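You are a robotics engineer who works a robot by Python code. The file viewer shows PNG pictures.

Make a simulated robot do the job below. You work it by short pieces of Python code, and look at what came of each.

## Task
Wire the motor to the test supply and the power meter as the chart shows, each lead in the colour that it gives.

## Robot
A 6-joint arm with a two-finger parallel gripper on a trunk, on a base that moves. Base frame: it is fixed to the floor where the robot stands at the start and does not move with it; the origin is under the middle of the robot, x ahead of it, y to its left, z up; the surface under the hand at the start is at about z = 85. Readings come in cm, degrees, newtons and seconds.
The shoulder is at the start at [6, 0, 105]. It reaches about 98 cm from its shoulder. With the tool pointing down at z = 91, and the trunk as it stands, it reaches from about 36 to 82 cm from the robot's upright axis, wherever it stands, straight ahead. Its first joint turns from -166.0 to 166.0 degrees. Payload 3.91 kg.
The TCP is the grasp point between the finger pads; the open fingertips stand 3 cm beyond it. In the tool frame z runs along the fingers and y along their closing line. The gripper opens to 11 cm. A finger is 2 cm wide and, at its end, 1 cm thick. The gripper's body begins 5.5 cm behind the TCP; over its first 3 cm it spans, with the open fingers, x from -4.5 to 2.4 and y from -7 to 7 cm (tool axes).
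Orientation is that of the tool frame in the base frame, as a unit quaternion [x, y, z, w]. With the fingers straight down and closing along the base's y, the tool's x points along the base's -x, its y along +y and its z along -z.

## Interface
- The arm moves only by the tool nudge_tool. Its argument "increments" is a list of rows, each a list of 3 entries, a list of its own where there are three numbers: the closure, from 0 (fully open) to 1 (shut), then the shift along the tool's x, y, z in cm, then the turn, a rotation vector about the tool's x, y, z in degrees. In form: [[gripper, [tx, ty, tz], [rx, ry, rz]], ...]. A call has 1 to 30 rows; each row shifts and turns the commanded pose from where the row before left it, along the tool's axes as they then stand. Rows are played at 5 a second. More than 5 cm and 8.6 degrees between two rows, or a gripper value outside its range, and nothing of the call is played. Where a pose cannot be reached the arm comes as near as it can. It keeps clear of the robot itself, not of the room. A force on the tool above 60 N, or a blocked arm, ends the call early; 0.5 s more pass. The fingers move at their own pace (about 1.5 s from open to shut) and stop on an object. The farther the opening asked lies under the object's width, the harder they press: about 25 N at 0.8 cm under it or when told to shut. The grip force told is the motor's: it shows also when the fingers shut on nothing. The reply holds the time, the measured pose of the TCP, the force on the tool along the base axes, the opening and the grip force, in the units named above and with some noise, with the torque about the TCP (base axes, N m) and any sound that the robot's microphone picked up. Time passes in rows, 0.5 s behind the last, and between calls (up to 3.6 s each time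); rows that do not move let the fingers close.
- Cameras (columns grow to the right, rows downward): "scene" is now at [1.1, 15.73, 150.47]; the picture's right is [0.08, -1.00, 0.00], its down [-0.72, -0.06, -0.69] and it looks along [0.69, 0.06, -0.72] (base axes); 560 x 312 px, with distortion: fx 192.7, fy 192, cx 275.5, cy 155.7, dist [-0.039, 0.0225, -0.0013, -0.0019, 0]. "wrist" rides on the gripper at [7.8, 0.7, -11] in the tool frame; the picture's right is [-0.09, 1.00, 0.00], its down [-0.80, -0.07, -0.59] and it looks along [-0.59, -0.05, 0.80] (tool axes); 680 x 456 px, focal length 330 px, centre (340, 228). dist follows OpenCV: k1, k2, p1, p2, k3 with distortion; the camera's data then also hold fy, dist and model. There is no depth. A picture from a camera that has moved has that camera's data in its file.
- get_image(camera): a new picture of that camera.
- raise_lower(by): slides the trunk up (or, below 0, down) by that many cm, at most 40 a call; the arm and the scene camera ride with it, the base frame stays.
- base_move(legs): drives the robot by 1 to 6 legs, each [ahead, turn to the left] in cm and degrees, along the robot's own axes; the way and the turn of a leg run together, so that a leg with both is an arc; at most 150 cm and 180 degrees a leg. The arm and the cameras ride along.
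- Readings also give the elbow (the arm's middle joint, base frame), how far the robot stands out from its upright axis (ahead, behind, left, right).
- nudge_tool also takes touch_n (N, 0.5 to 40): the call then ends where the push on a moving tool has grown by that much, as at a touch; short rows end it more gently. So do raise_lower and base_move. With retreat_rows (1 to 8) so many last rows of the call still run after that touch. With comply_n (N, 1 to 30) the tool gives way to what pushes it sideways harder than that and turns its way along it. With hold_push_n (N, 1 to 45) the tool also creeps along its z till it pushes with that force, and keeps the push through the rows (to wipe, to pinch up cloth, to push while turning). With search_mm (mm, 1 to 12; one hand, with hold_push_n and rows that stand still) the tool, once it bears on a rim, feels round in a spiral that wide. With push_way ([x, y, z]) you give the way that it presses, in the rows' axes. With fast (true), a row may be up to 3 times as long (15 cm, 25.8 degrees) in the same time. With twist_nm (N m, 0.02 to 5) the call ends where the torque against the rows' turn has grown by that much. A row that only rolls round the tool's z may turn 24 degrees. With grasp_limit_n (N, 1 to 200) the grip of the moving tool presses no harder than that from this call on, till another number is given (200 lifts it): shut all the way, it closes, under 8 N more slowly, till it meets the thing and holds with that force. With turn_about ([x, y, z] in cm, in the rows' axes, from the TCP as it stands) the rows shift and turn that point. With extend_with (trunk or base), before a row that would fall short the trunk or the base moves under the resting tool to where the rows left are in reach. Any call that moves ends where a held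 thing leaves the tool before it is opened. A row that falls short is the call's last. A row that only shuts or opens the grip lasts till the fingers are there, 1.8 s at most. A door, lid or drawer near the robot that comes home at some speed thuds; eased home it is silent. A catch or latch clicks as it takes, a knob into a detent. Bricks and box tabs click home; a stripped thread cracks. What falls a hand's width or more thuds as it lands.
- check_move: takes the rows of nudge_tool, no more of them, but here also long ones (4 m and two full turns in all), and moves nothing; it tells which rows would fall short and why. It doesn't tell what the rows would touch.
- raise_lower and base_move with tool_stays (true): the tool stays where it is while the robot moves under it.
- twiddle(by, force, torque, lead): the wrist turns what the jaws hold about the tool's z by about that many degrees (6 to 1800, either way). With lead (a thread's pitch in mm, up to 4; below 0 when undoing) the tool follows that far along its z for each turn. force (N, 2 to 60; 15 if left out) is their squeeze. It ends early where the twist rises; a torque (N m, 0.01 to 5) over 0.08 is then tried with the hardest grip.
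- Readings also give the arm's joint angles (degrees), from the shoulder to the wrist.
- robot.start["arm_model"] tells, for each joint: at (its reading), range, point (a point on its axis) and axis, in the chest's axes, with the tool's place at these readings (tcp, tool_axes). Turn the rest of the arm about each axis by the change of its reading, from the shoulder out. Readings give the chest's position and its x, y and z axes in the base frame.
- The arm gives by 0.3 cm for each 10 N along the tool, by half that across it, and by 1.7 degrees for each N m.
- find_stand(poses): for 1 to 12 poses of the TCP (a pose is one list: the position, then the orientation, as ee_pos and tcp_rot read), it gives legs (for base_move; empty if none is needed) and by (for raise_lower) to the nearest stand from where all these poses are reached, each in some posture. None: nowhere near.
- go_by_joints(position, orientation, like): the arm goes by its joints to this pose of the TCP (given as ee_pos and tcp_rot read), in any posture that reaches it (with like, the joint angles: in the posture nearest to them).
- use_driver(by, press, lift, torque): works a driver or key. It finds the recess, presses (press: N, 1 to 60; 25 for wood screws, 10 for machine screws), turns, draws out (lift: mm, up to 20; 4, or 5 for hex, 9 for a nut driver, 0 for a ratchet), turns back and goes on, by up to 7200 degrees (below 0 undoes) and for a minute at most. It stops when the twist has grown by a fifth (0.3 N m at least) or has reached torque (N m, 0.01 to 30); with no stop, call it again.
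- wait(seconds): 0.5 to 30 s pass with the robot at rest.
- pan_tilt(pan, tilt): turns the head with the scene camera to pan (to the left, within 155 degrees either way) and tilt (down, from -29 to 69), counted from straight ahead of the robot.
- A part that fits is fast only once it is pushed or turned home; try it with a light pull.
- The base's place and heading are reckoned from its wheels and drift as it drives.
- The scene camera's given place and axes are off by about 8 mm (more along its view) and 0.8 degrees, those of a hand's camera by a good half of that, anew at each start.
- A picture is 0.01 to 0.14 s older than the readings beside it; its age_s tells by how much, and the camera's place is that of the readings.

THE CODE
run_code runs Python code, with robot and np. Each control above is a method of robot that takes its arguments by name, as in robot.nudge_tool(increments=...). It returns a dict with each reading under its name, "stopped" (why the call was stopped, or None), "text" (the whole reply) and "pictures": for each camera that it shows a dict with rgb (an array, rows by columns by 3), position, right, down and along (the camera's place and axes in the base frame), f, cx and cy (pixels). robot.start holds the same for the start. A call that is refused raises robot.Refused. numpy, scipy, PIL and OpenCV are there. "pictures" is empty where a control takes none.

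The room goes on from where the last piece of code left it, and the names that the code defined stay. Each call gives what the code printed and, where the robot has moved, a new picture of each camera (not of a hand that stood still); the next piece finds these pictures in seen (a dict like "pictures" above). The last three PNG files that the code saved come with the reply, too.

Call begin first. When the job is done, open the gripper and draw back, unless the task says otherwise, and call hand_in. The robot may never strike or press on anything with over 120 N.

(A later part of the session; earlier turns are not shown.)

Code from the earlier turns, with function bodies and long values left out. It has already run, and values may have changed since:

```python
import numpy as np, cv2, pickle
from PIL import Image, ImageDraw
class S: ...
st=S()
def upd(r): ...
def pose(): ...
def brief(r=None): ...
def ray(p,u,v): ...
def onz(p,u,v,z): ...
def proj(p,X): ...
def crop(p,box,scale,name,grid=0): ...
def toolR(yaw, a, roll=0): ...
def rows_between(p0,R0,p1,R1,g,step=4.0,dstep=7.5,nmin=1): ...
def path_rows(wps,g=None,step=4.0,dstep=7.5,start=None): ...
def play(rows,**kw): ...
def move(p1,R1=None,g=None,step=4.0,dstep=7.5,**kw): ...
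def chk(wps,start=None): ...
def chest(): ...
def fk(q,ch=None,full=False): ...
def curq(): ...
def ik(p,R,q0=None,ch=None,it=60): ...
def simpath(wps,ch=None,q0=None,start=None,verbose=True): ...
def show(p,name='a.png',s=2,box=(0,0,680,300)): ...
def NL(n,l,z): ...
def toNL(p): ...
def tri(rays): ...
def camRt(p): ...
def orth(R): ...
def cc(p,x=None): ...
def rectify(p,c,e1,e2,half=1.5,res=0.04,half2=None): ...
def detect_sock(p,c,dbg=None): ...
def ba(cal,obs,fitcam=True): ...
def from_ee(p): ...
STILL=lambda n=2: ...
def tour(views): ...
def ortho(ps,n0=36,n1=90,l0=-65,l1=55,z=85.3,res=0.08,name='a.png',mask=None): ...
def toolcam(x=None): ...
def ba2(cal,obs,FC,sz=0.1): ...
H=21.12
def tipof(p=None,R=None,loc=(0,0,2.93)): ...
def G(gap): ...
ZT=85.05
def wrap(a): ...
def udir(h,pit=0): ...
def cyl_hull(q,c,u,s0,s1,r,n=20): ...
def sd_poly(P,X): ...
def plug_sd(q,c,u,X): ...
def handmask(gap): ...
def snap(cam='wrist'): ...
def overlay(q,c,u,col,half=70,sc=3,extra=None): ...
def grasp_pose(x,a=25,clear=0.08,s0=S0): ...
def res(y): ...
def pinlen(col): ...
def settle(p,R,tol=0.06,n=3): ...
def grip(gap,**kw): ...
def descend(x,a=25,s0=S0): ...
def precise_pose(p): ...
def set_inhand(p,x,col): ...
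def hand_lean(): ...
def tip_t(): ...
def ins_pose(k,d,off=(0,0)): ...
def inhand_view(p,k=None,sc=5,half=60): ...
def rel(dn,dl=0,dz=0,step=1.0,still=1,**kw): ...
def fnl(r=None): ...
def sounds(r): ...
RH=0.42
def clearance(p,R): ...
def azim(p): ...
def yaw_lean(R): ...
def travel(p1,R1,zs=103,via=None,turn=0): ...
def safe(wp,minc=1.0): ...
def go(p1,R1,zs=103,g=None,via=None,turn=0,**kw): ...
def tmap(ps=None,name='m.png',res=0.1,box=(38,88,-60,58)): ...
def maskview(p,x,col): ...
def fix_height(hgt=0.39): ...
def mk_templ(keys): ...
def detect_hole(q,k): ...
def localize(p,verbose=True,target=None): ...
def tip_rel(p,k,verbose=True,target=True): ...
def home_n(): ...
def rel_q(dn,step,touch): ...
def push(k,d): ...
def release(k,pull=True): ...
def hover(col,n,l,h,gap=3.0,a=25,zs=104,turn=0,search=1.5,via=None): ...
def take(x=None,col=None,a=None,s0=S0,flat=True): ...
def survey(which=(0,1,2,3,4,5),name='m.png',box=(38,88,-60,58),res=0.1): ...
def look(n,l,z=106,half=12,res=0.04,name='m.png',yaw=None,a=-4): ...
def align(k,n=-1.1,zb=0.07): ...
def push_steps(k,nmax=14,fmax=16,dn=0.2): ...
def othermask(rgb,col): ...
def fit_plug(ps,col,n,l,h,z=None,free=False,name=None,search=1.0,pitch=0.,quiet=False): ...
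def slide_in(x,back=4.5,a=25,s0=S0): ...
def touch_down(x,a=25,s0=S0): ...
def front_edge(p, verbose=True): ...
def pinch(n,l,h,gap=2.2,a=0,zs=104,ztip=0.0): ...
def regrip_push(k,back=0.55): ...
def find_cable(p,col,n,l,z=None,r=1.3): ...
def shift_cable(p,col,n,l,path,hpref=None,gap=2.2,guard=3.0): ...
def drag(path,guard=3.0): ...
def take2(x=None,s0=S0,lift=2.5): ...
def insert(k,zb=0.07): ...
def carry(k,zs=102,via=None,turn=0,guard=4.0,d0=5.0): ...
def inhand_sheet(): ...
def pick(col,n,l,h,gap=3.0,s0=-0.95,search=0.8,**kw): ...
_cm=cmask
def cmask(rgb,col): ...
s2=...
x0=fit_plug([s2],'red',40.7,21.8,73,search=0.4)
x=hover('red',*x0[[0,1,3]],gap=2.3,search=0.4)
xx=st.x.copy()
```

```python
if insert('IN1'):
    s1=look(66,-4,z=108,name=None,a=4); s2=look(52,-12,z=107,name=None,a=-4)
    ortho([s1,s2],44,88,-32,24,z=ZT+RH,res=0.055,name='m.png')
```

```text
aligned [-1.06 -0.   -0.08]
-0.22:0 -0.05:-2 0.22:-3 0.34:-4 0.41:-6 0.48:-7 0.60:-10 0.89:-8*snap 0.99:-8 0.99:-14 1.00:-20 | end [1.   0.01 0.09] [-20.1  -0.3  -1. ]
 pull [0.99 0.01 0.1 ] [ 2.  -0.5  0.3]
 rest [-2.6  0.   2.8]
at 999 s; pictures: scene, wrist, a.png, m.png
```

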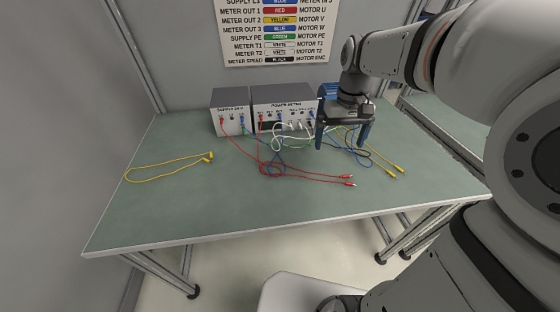

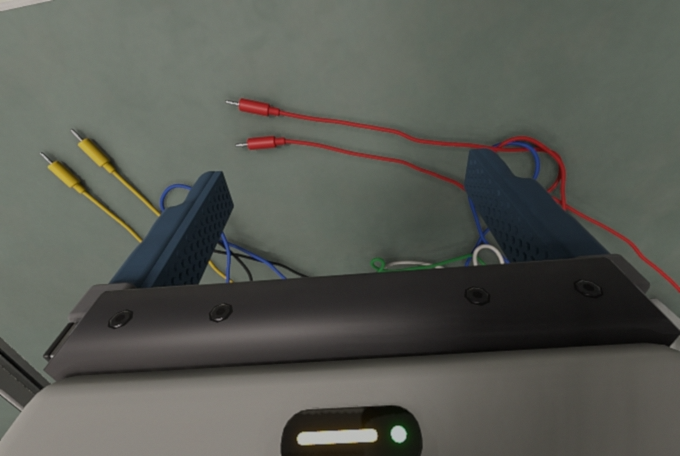

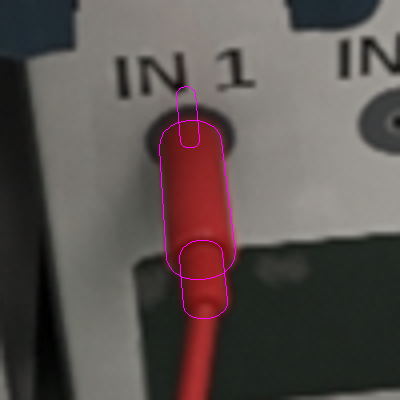

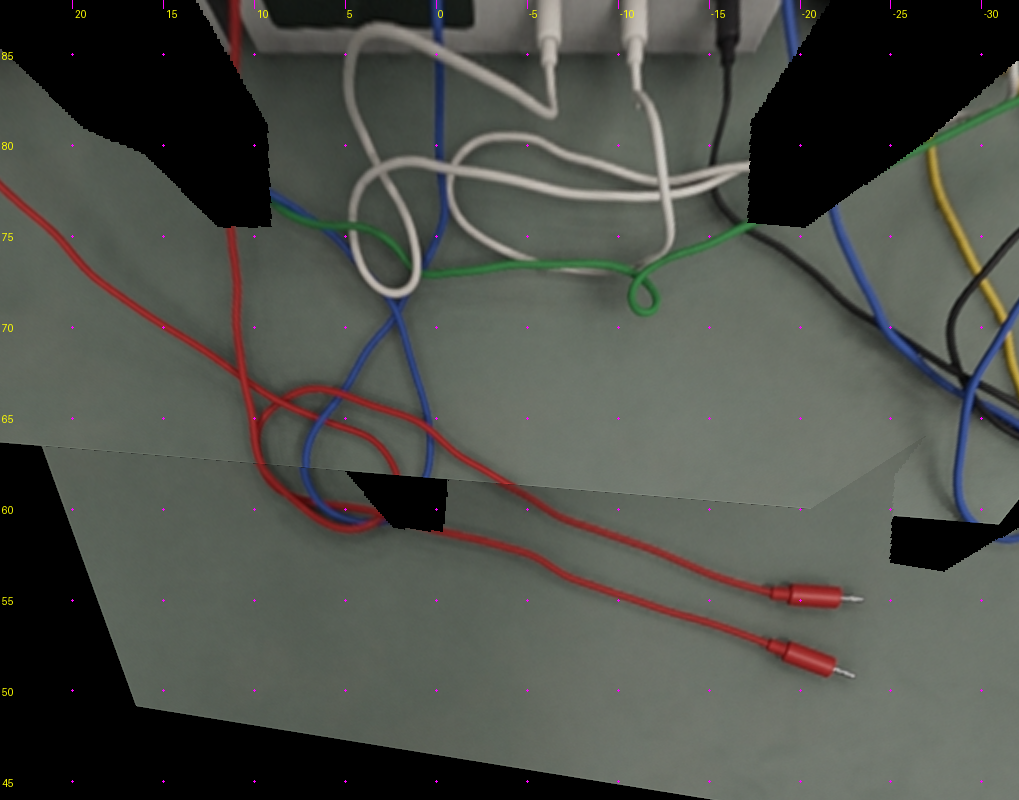

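```python
if pick('red',55.2,-20.9,-92,gap=2.3,search=0.5):
    wp=[(NL(57,-17,95),toolR(H-80,25)),(NL(62,-11,101),toolR(H-35,25))]
    r=play(path_rows(safe(wp),step=2),touch_n=3.0); print(fnl())
    if not r['stopped']: carry('OUT1',zs=102,guard=3.0,d0=2.2)
```

```text
clear at grasp 7.1
plug n,l,z,h,pitch [ 55.15 -21.04  85.47 -95.44   0.  ] rms 0.091
plug n,l,z,h,pitch [ 55.11 -20.87  85.47 -95.47   0.  ] rms 0.088
plug n,l,z,h,pitch [ 55.14 -20.62  85.83 -95.54  -2.82] rms 0.110
touch corner z 85.08 err tool [-0.02  0.21 -0.02] F [-0.7, 0.3, 0.8]
gap 1.04 gf 25.5 [-0.2 -0.   0.2]
in hand c [-0.08   0.     3.056] lean 25.1
c -> [-0.019  0.     2.943]
front edge shift -0.04
finger lead over handle front -0.45
[-0.5 -0.2 -0.4]
carry F [0.2 0.7 0. ] gap 1.04 {}
3 marks T rms 0.05 tip-socket [-1.52 -0.1   0.11] yaw 0.4 pitch 0.0
F [-0.1 -0.1  0.2]
at 1028 s; pictures: scene, wrist, t.png, a.png
```

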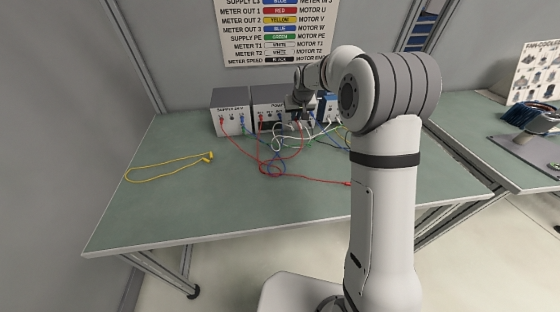

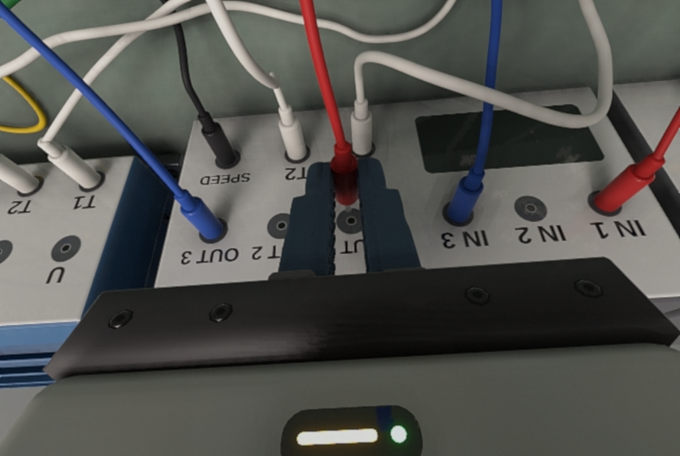

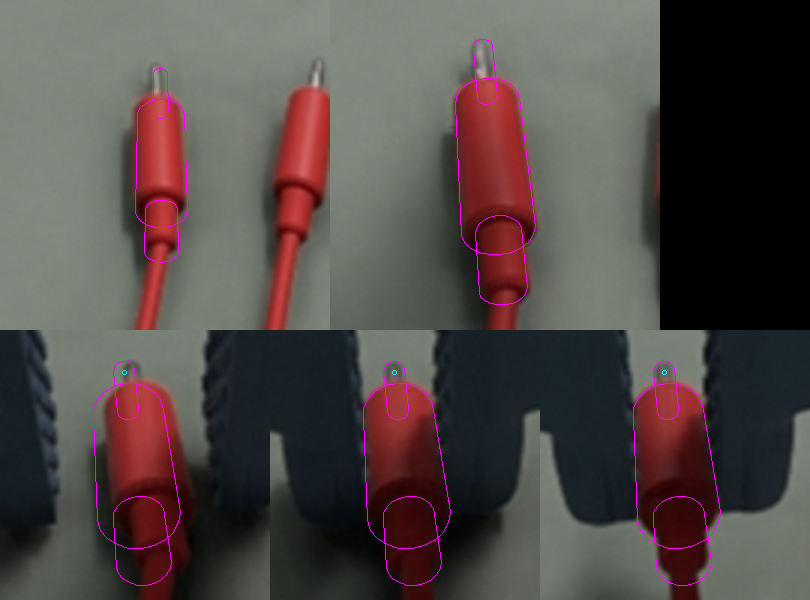

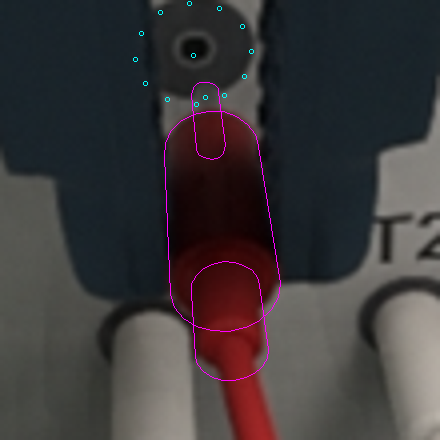

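```python
if insert('OUT1',0.09):
    s2=look(52,-12,z=107,half=15,res=0.05,a=-2)
```

```text
aligned [-1.    0.02 -0.06]
-0.21:-1 -0.07:-3 0.06:-3 0.20:-2 0.33:-6 0.43:-8 0.68:-8 0.89:-8*snap 0.89:-13 0.89:-16 | end [0.89 0.01 0.16] [-15.9   2.   -0.2]
 pull [0.89 0.01 0.16] [ 1.8  1.6 -0. ]
 rest [-2.6  0.3  0.7]
at 1046 s; pictures: scene, wrist, a.png, m.png
```

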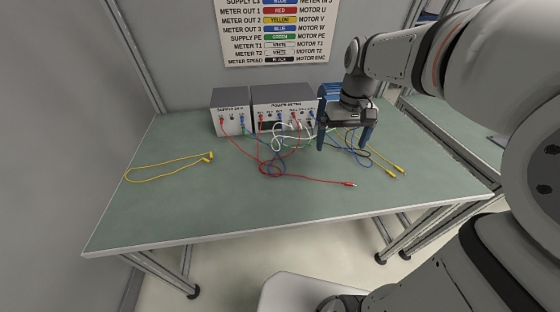

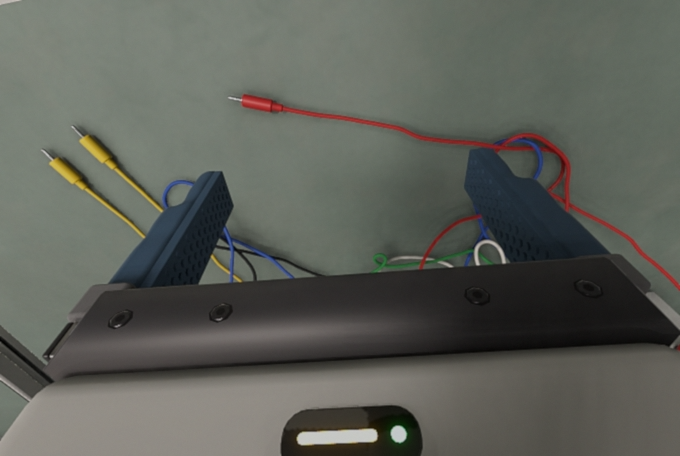

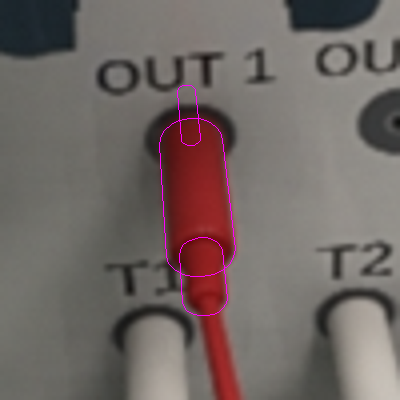

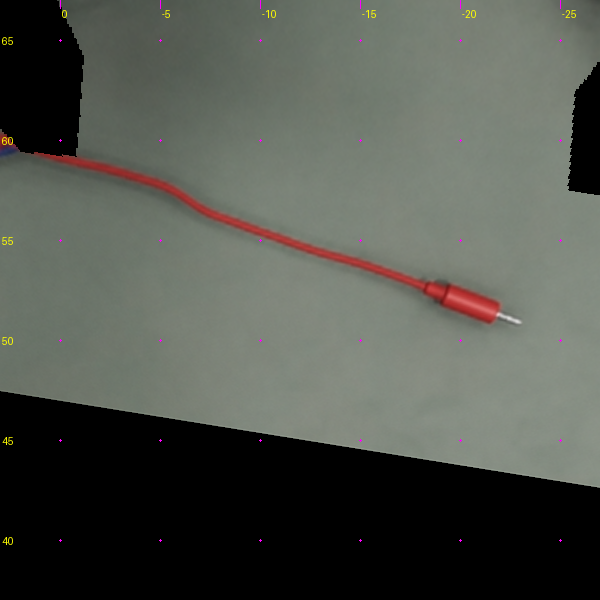

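```python
if pick('red',51.8,-20.5,-110,search=0.5):
    wp=[(NL(55,-19,95),toolR(H-85,25)),(NL(62,-18,100),toolR(H-35,25))]
    r=play(path_rows(safe(wp),step=2),touch_n=3.0); print(fnl())
    if not r['stopped']: carry('U',zs=100.5,guard=3.0,d0=2.2)
```

```text
clear at grasp 7.1
plug n,l,z,h,pitch [  51.46  -20.57   85.47 -111.19   -0.  ] rms 0.071
plug n,l,z,h,pitch [  51.65  -20.62   85.47 -111.07    0.  ] rms 0.048
plug n,l,z,h,pitch [  51.57  -20.73   85.3  -111.15    2.18] rms 0.178
touch corner z 85.15 err tool [ 0.01  0.05 -0.12] F [0.7, 0.1, 1.1]
gap 1.05 gf 24.8 [-0.2  0.2  0.3]
in hand c [0.043 0.    3.096] lean 24.8
c -> [0.173 0.    2.85 ]
front edge shift 0.14
finger lead over handle front -0.41
[-0.8 -0.1  1.1]
carry F [-0.3  0.4  0.1] gap 1.05 {}
2 marks T rms 0.05 tip-socket [-1.47 -0.07  0.17] yaw -0.4 pitch 0.2
F [-0.   0.2 -0.1]
at 1074 s; pictures: scene, wrist, t.png, a.png
```

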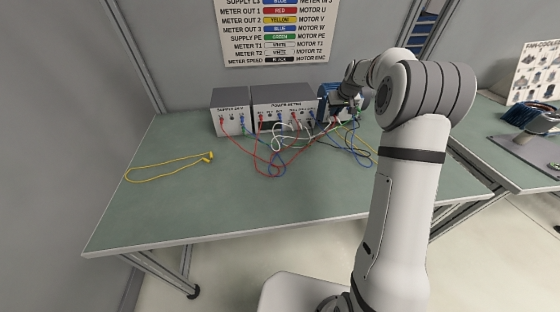

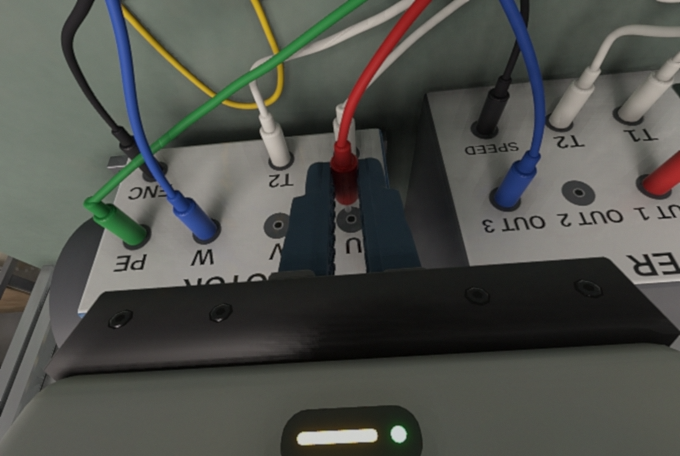

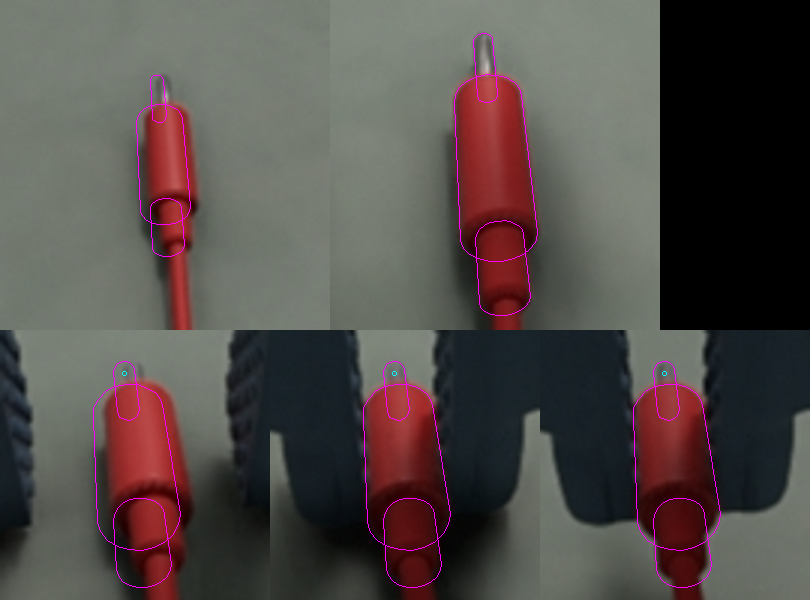

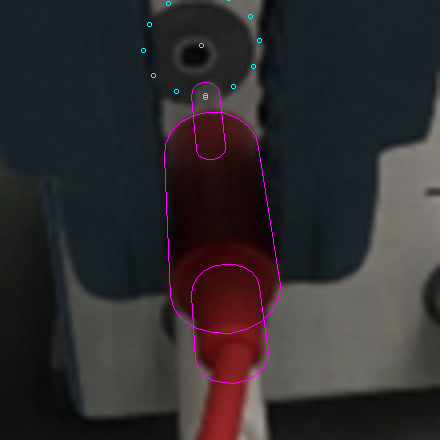

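```python
if insert('U',0.1):
    s1=look(66,-32,z=108,name=None,a=3); s2=look(50,-38,z=107,name=None)
    ortho([s1,s2],44,88,-56,-14,z=ZT+RH,res=0.06,name='m.png')
```

```text
aligned [-1.05 -0.04 -0.03]
-0.24:-1 -0.05:-2 0.02:-4 0.28:-3 0.37:-5 0.43:-7 0.53:-9 0.77:-8 0.98:-9*snap 0.99:-13 0.99:-21 | end [ 0.99 -0.    0.1 ] [-20.6   3.7  -2. ]
 pull [0.98 0.   0.1 ] [1.7 2.2 1. ]
 rest [-2.8  2.3  0.7]
at 1094 s; pictures: scene, wrist, a.png, m.png
```

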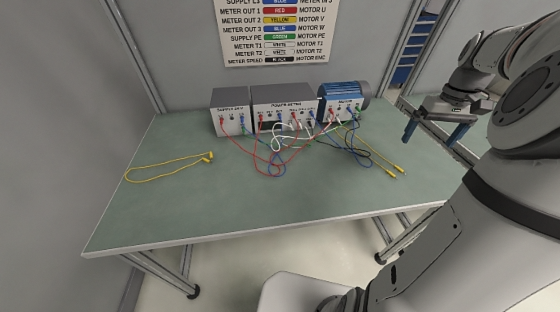

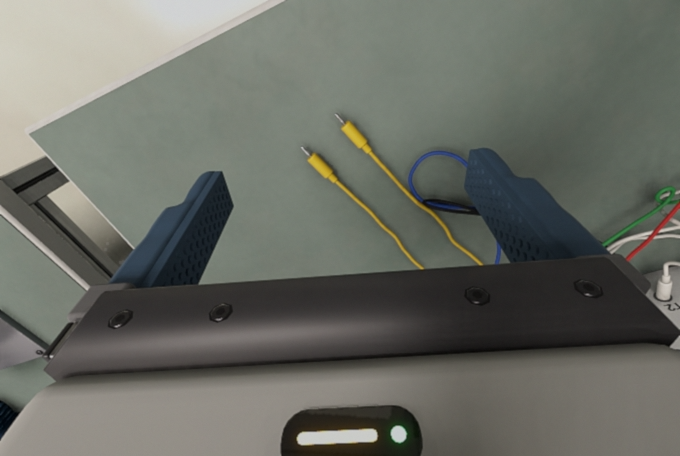

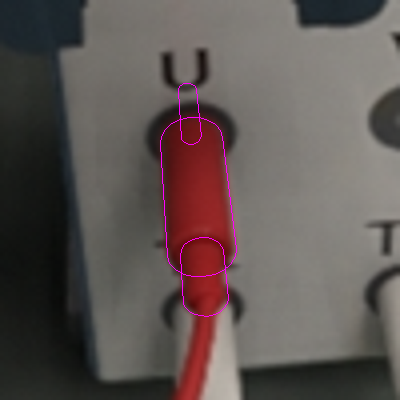

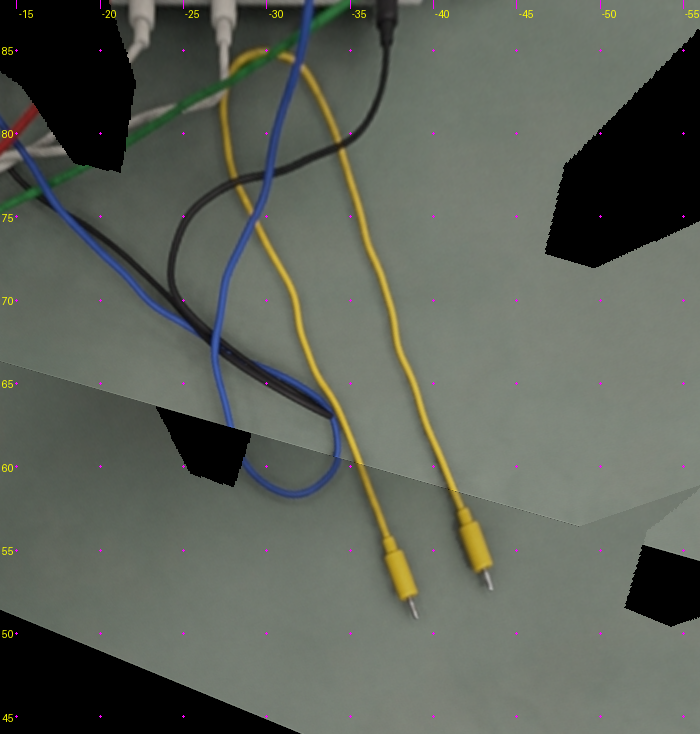

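```python
if pick('yellow',53.6,-38.1,-160,search=0.5):
    wp=[(NL(50,-33,93),toolR(H-150,25)),(NL(50,-24,98),toolR(H-110,25)),(NL(56,-16,102),toolR(H-60,25)),(NL(63,-12,103),toolR(H-20,25))]
    r=play(path_rows(safe(wp),step=2),touch_n=3.0); print(fnl())
    if not r['stopped']: carry('OUT2',zs=102,guard=3.0,d0=2.2)
```

```text
clear at grasp 7.1
plug n,l,z,h,pitch [  53.29  -38.08   85.47 -159.89   -0.  ] rms 0.117
plug n,l,z,h,pitch [  53.15  -38.14   85.47 -160.     -0.  ] rms 0.105
plug n,l,z,h,pitch [  53.26  -38.1    85.57 -160.04   -2.5 ] rms 0.115
touch corner z 85.11 err tool [-0.2  -0.07  0.02] F [-1.2, 0.1, 0.6]
gap 1.05 gf 24.7 [ 0.2  0.  -0.2]
in hand c [-0.022  0.     3.043] lean 25.0
c -> [0.05 0.   2.91]
front edge shift 0.02
finger lead over handle front -0.43
[-0.6 -0.6 -0.1]
carry F [-0.2 -0.7 -0.2] gap 1.05 {}
3 marks T rms 0.06 tip-socket [-1.53 -0.06 -0.05] yaw -0.1 pitch 0.2
F [ 0.2 -0.2 -0.1]
at 1132 s; pictures: scene, wrist, t.png, a.png
```

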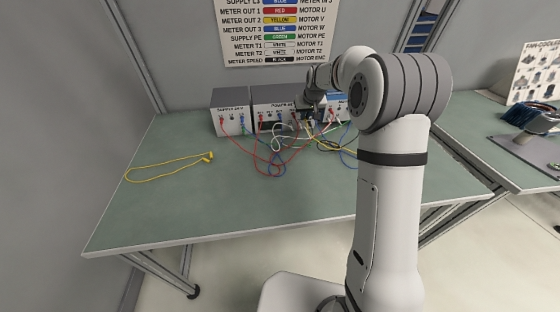

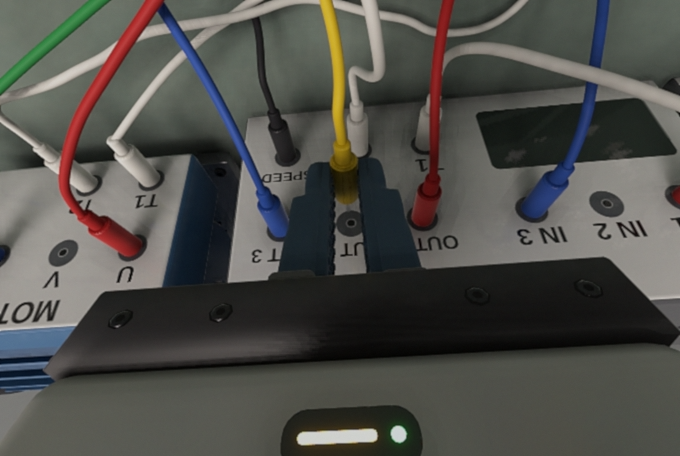

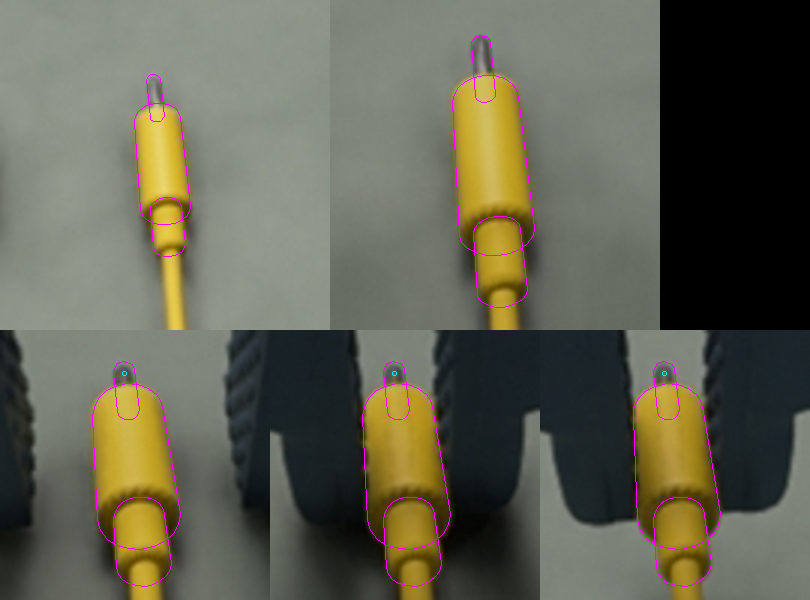

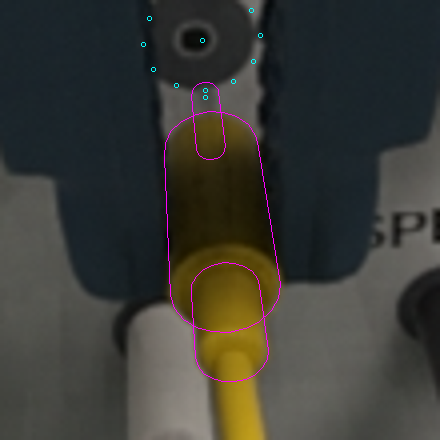

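```python
if insert('OUT2',0.09):
    s2=look(54,-38,z=108,half=15,res=0.05,a=0)
```

```text
aligned [-1.1  -0.02 -0.  ]
-0.19:-0 0.01:-1 0.14:-3 0.40:-3 0.49:-4 0.60:-7 0.67:-9 0.94:-8*snap 1.09:-8 1.12:-13 1.12:-18 | end [1.12 0.02 0.07] [-18.3   1.5  -1.4]
 pull [1.11 0.01 0.08] [ 2.4 -0.3  1. ]
 rest [-4.6  0.5  0.8]
at 1152 s; pictures: scene, wrist, a.png, m.png
```

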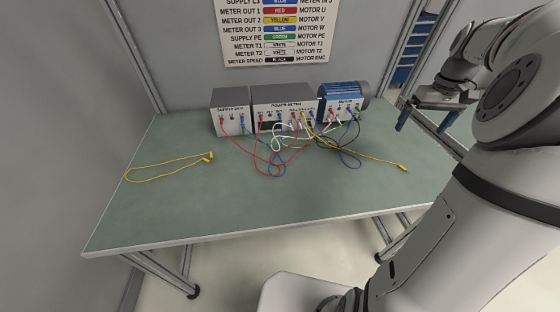

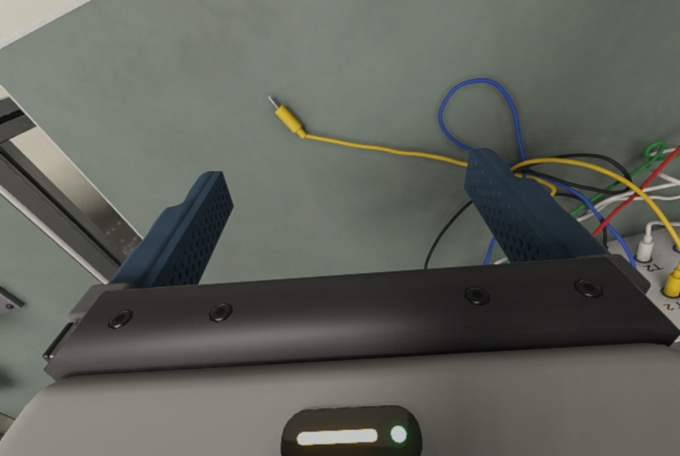

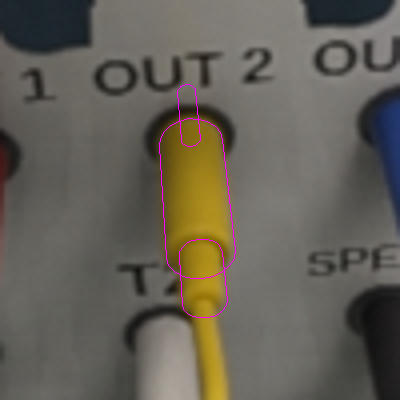

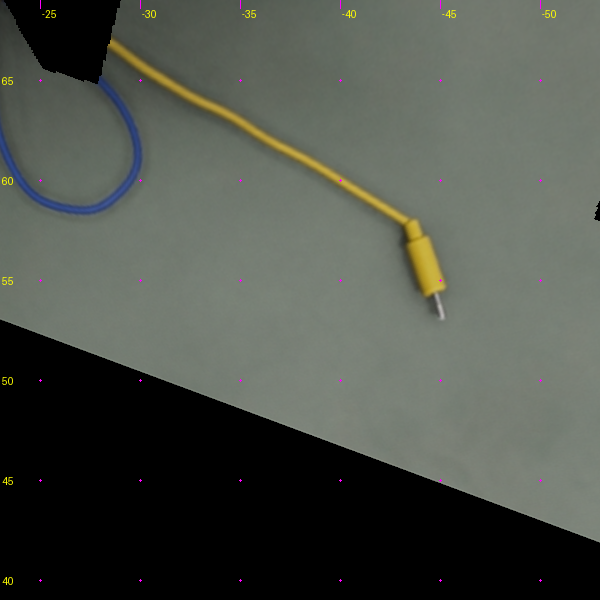

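```python
if pick('yellow',55.7,-44.3,-163,search=0.5):
    wp=[(NL(57,-42,94),toolR(H-140,25)),(NL(61,-37,100),toolR(H-85,25)),(NL(66,-32,103),toolR(H-30,25))]
    r=play(path_rows(safe(wp),step=2),touch_n=3.0); print(fnl())
    if not r['stopped']: carry('V',zs=102.5,guard=3.0,d0=2.2)
```

```text
clear at grasp 7.1
plug n,l,z,h,pitch [  55.52  -44.31   85.47 -158.2     0.  ] rms 0.202
plug n,l,z,h,pitch [  55.41  -44.27   85.47 -159.09    0.  ] rms 0.214
plug n,l,z,h,pitch [  55.27  -44.34   85.24 -158.54    5.89] rms 0.225
touch corner z 85.08 err tool [ 0.04 -0.09 -0.05] F [-0.2, -0.4, 1.4]
gap 1.05 gf 25.0 [-0.2  0.1  0.2]
in hand c [-0.103  0.     3.03 ] lean 25.1
c -> [-0.069  0.     2.968]
front edge shift -0.02
finger lead over handle front -0.53
[0.5 0.2 1.1]
carry F [-0.7  0.1  0.4] gap 1.06 {}
1 marks T rms 0.01 tip-socket [-1.56 -0.05 -0.06] yaw 0.0 pitch 0.2
F [ 0.4 -0.   0. ]
at 1182 s; pictures: scene, wrist, t.png, a.png
```

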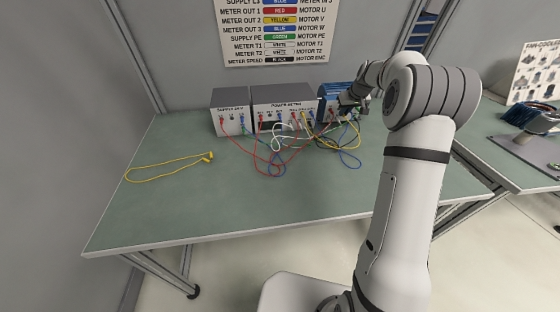

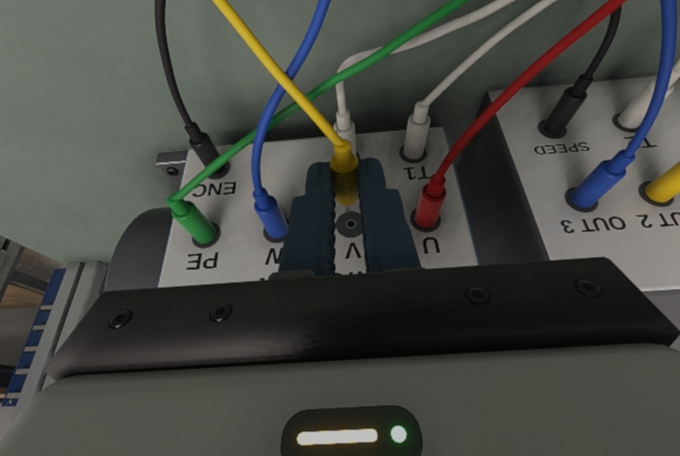

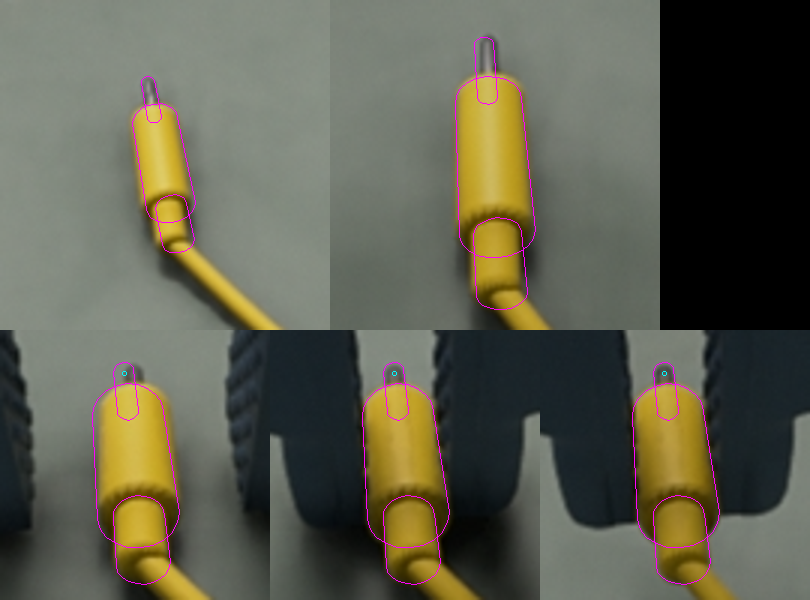

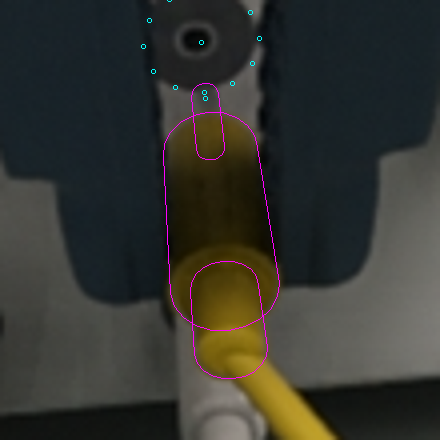

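```python
if insert('V',0.09):
    s1=look(62,32,z=107,half=18,res=0.05,a=2)
```

```text
aligned [-0.98  0.01 -0.03]
-0.24:-0 -0.02:-2 0.16:-3 0.28:-3 0.55:-3 0.64:-7 0.59:-10 0.97:-8 1.16:-8*snap 1.20:-14 | end [1.2  0.02 0.15] [-14.1   2.8  -1.2]
 pull [ 1.13  0.03 -0.01] [4.7 1.4 0.3]
 rest [-0.   0.4  1. ]
at 1204 s; pictures: scene, wrist, a.png, m.png
```

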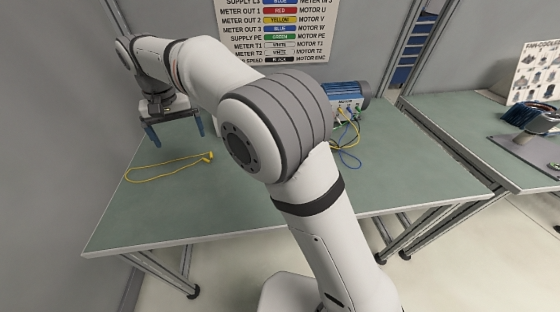

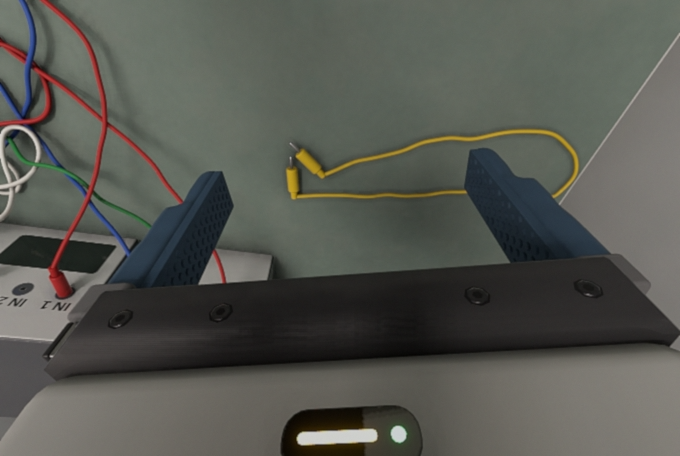

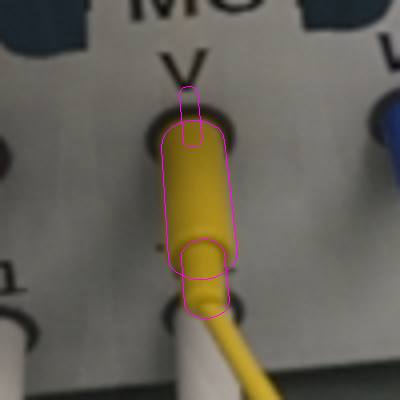

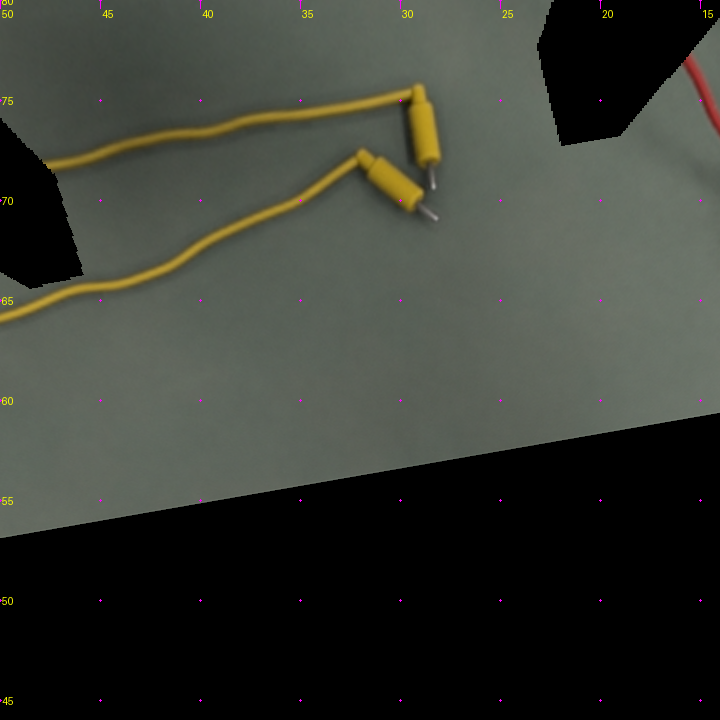

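```python
n,l,h=find_cable(s1,'yellow',69.6,36); h=wrap(h if abs(wrap(h-90))<90 else h+180); pinch(n,l,h)
if 0.15<st.r['finger_gap']<0.5: ok=drag([(n,l,1.2),(60,30,1.2,130),(52,20,1.0,110),(52,21,0.5,90),(52,33,0.5,90)])
s1=look(60,32,z=107,half=20,res=0.05,a=2)
```

```text
cable [69.73 36.05] dir 113 sd [0.15 0.75]
touch [69.35 36.18 85.04]
gap 0.31
at 1237 s; pictures: scene, wrist, m.png
```

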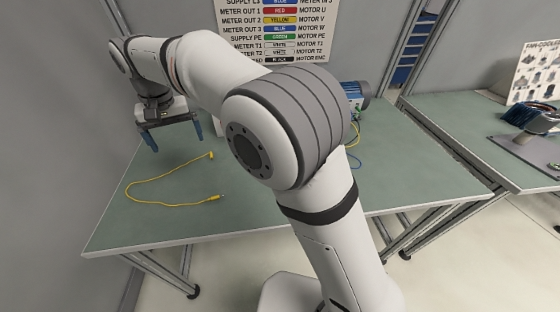

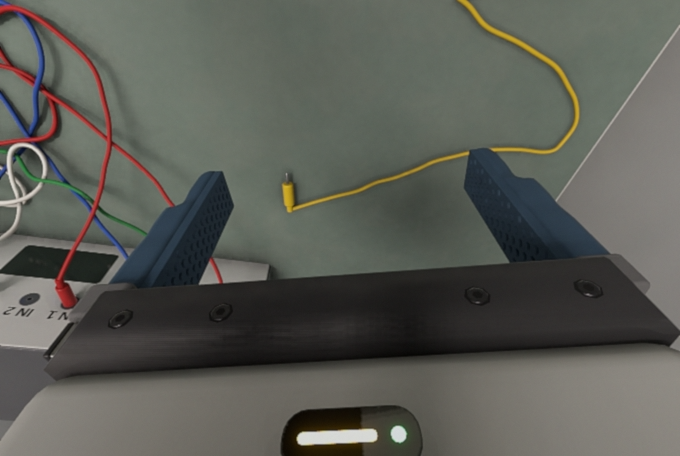

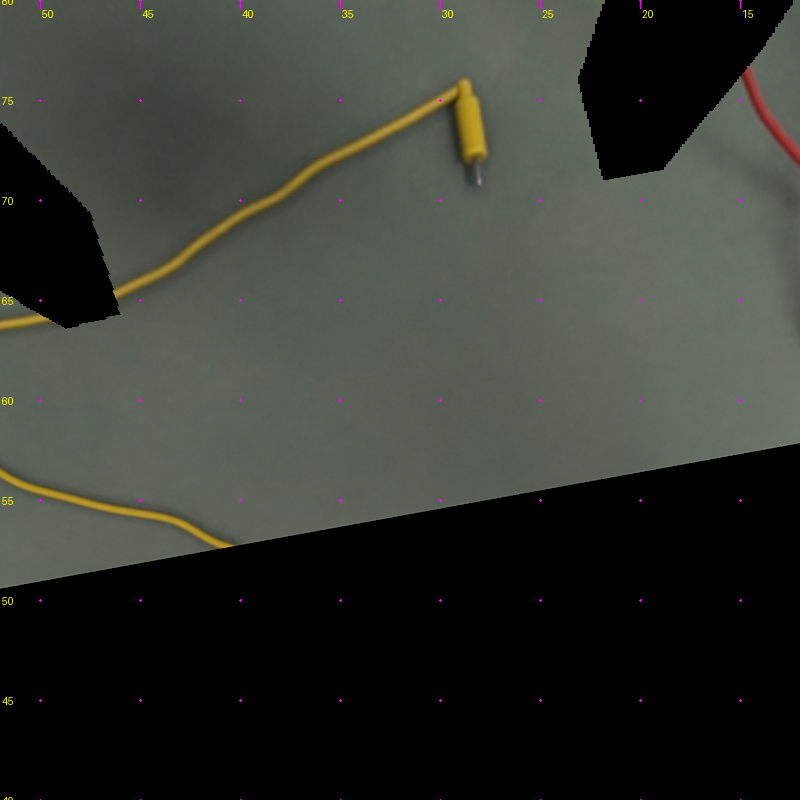

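```python
n,l,h=find_cable(s1,'yellow',72.9,34); h=wrap(h if abs(wrap(h-90))<90 else h+180); pinch(n,l,h)
if 0.15<st.r['finger_gap']<0.5: ok=drag([(n,l,1.2),(67,28,1.2,120),(62,22,1.0,105),(62,23,0.5,90),(62,35,0.5,90)])
s1=look(50,28,z=107,half=16,res=0.05,a=-2)
```

```text
cable [72.95 34.05] dir 117 sd [0.16 0.74]
no touch [73.06 34.23 85.1 ]
gap 0.29
at 1265 s; pictures: scene, wrist, m.png
```

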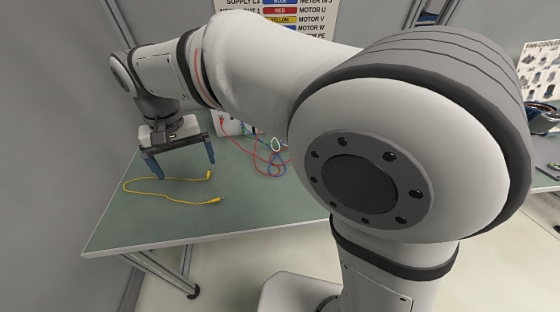

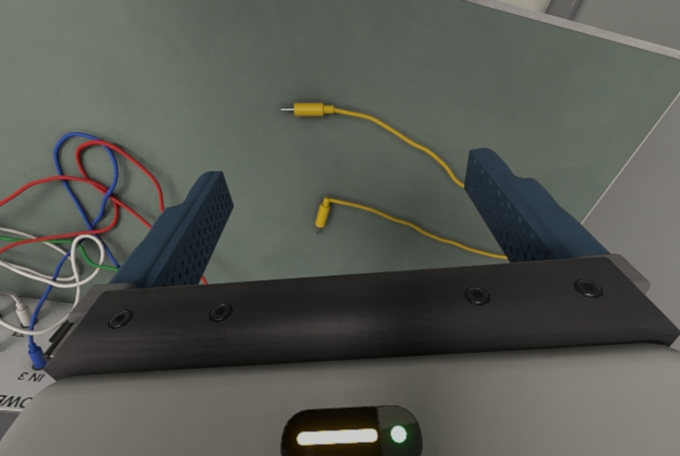

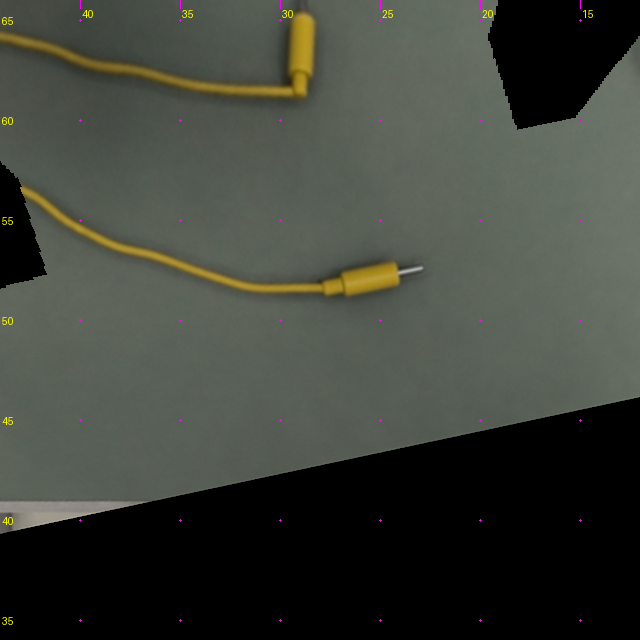

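```python
if pick('yellow',63.7,28.9,-4,gap=2.6,s0=-0.85,search=0.4):
    wp=[(NL(62,24,94),toolR(H,25)),(NL(66,18,101),toolR(H,25))]
    r=play(path_rows(safe(wp),step=2),touch_n=3.0); print(fnl())
    if not r['stopped']: carry('L2',zs=102,guard=3.0,d0=2.2)
```

```text
clear at grasp 7.1
plug n,l,z,h,pitch [63.62 28.88 85.47 -4.93  0.  ] rms 0.273
plug n,l,z,h,pitch [63.7  28.92 85.47 -4.46  0.01] rms 0.280
plug n,l,z,h,pitch [63.35 28.95 85.91 -4.85  0.35] rms 0.277
touch corner z 85.12 err tool [ 0.09 -0.01 -0.12] F [0.5, 0.3, 1.4]
gap 1.06 gf 24.9 [ 0.1 -0.   0.7]
in hand c [-0.281  0.     3.117] lean 25.1
c -> [-0.242  0.     3.048]
front edge shift -0.12
finger lead over handle front -0.62
[-0.7 -0.5  0.2]
carry F [ 0.5 -0.1 -0.3] gap 1.05 {}
2 marks T rms 0.01 tip-socket [-1.52 -0.09 -0.17] yaw -0.0 pitch -0.2
F [-0.1  0.1 -0.2]
at 1289 s; pictures: scene, wrist, t.png, a.png
```

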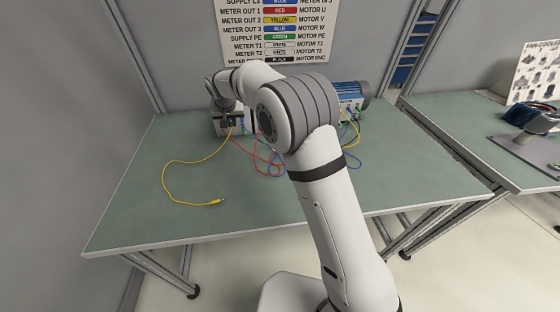

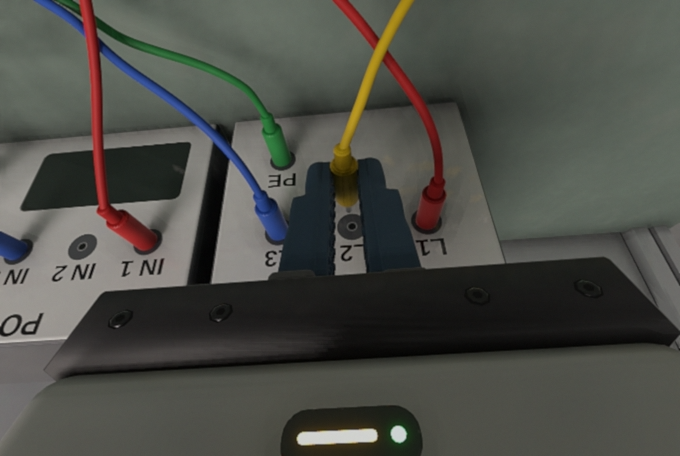

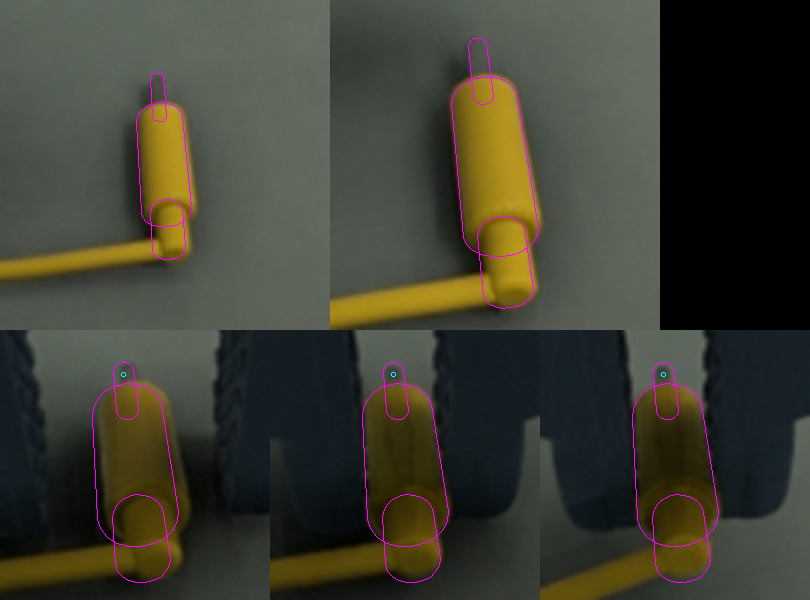

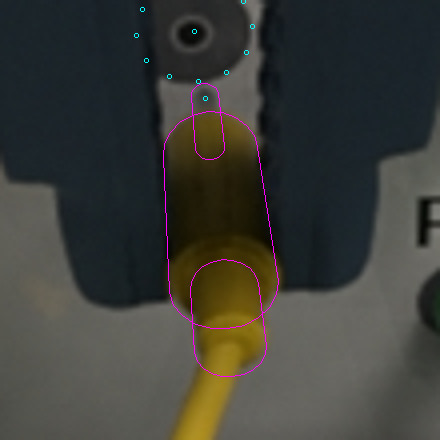

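```python
if insert('L2',0.08):
    s1=look(50,26,z=107,half=12,res=0.05,a=-2)
```

```text
aligned [-1.   -0.06  0.02]
-0.15:-0 -0.01:-2 0.18:-4 0.39:-3 0.58:-4 0.59:-6 0.70:-10 0.73:-12 1.01:-10 1.18:-11*snap 1.14:-17 | end [1.14 0.   0.06] [-17.4  -1.   -4.9]
 pull [ 1.19 -0.05  0.04] [ 1.8  2.7 -2.2]
 rest [-3.8  3.1 -1.8]
at 1308 s; pictures: scene, wrist, a.png, m.png
```

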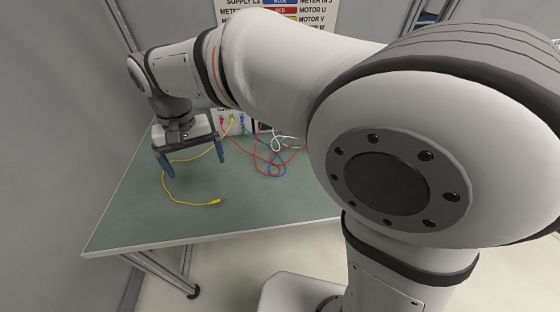

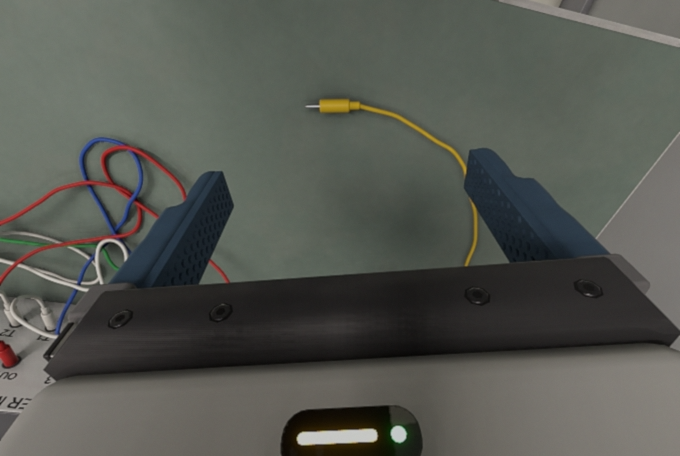

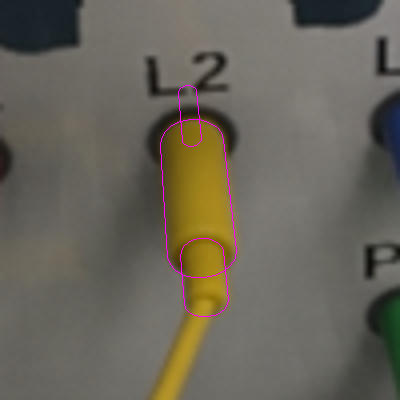

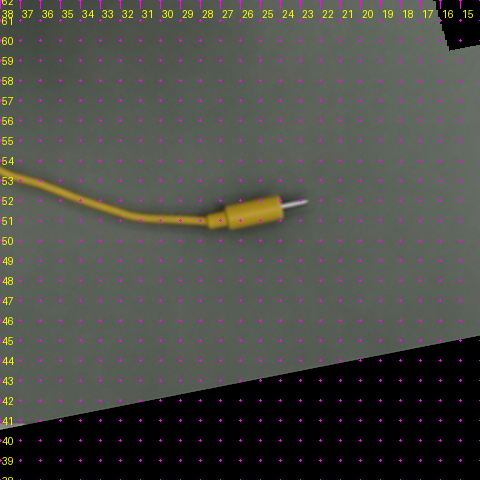

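```python
if pick('yellow',51.4,25.3,-79,search=0.5):
    wp=[(NL(51,18,95),toolR(H-75,25)),(NL(53,7,101),toolR(H-50,25)),(NL(62,3,103),toolR(H-10,25))]
    r=play(path_rows(safe(wp),step=2),touch_n=3.0); print(fnl())
    if not r['stopped']: carry('IN2',zs=103,guard=3.0,d0=2.0)
```

```text
clear at grasp 7.1
plug n,l,z,h,pitch [ 51.52  25.21  85.47 -80.2    0.  ] rms 0.118
plug n,l,z,h,pitch [ 51.52  25.2   85.47 -80.42   0.  ] rms 0.122
plug n,l,z,h,pitch [ 51.49  25.4   85.7  -80.4   -0.8 ] rms 0.117
touch corner z 85.17 err tool [-0.1  -0.02 -0.09] F [-0.9, -0.8, 1.3]
gap 1.07 gf 24.9 [ 0.1  0.1 -0.1]
in hand c [0.018 0.    3.153] lean 25.1
c -> [0.177 0.    2.853]
front edge shift 0.26
finger lead over handle front -0.53
[-0.7 -0.2 -1.4]
carry F [-0.  -0.1 -0.5] gap 1.07 {}
1 marks T rms 0.01 tip-socket [-1.6   0.15  0.14] yaw 0.1 pitch 0.3
F [-0.4 -0.1 -0.3]
at 1344 s; pictures: scene, wrist, t.png, a.png
```

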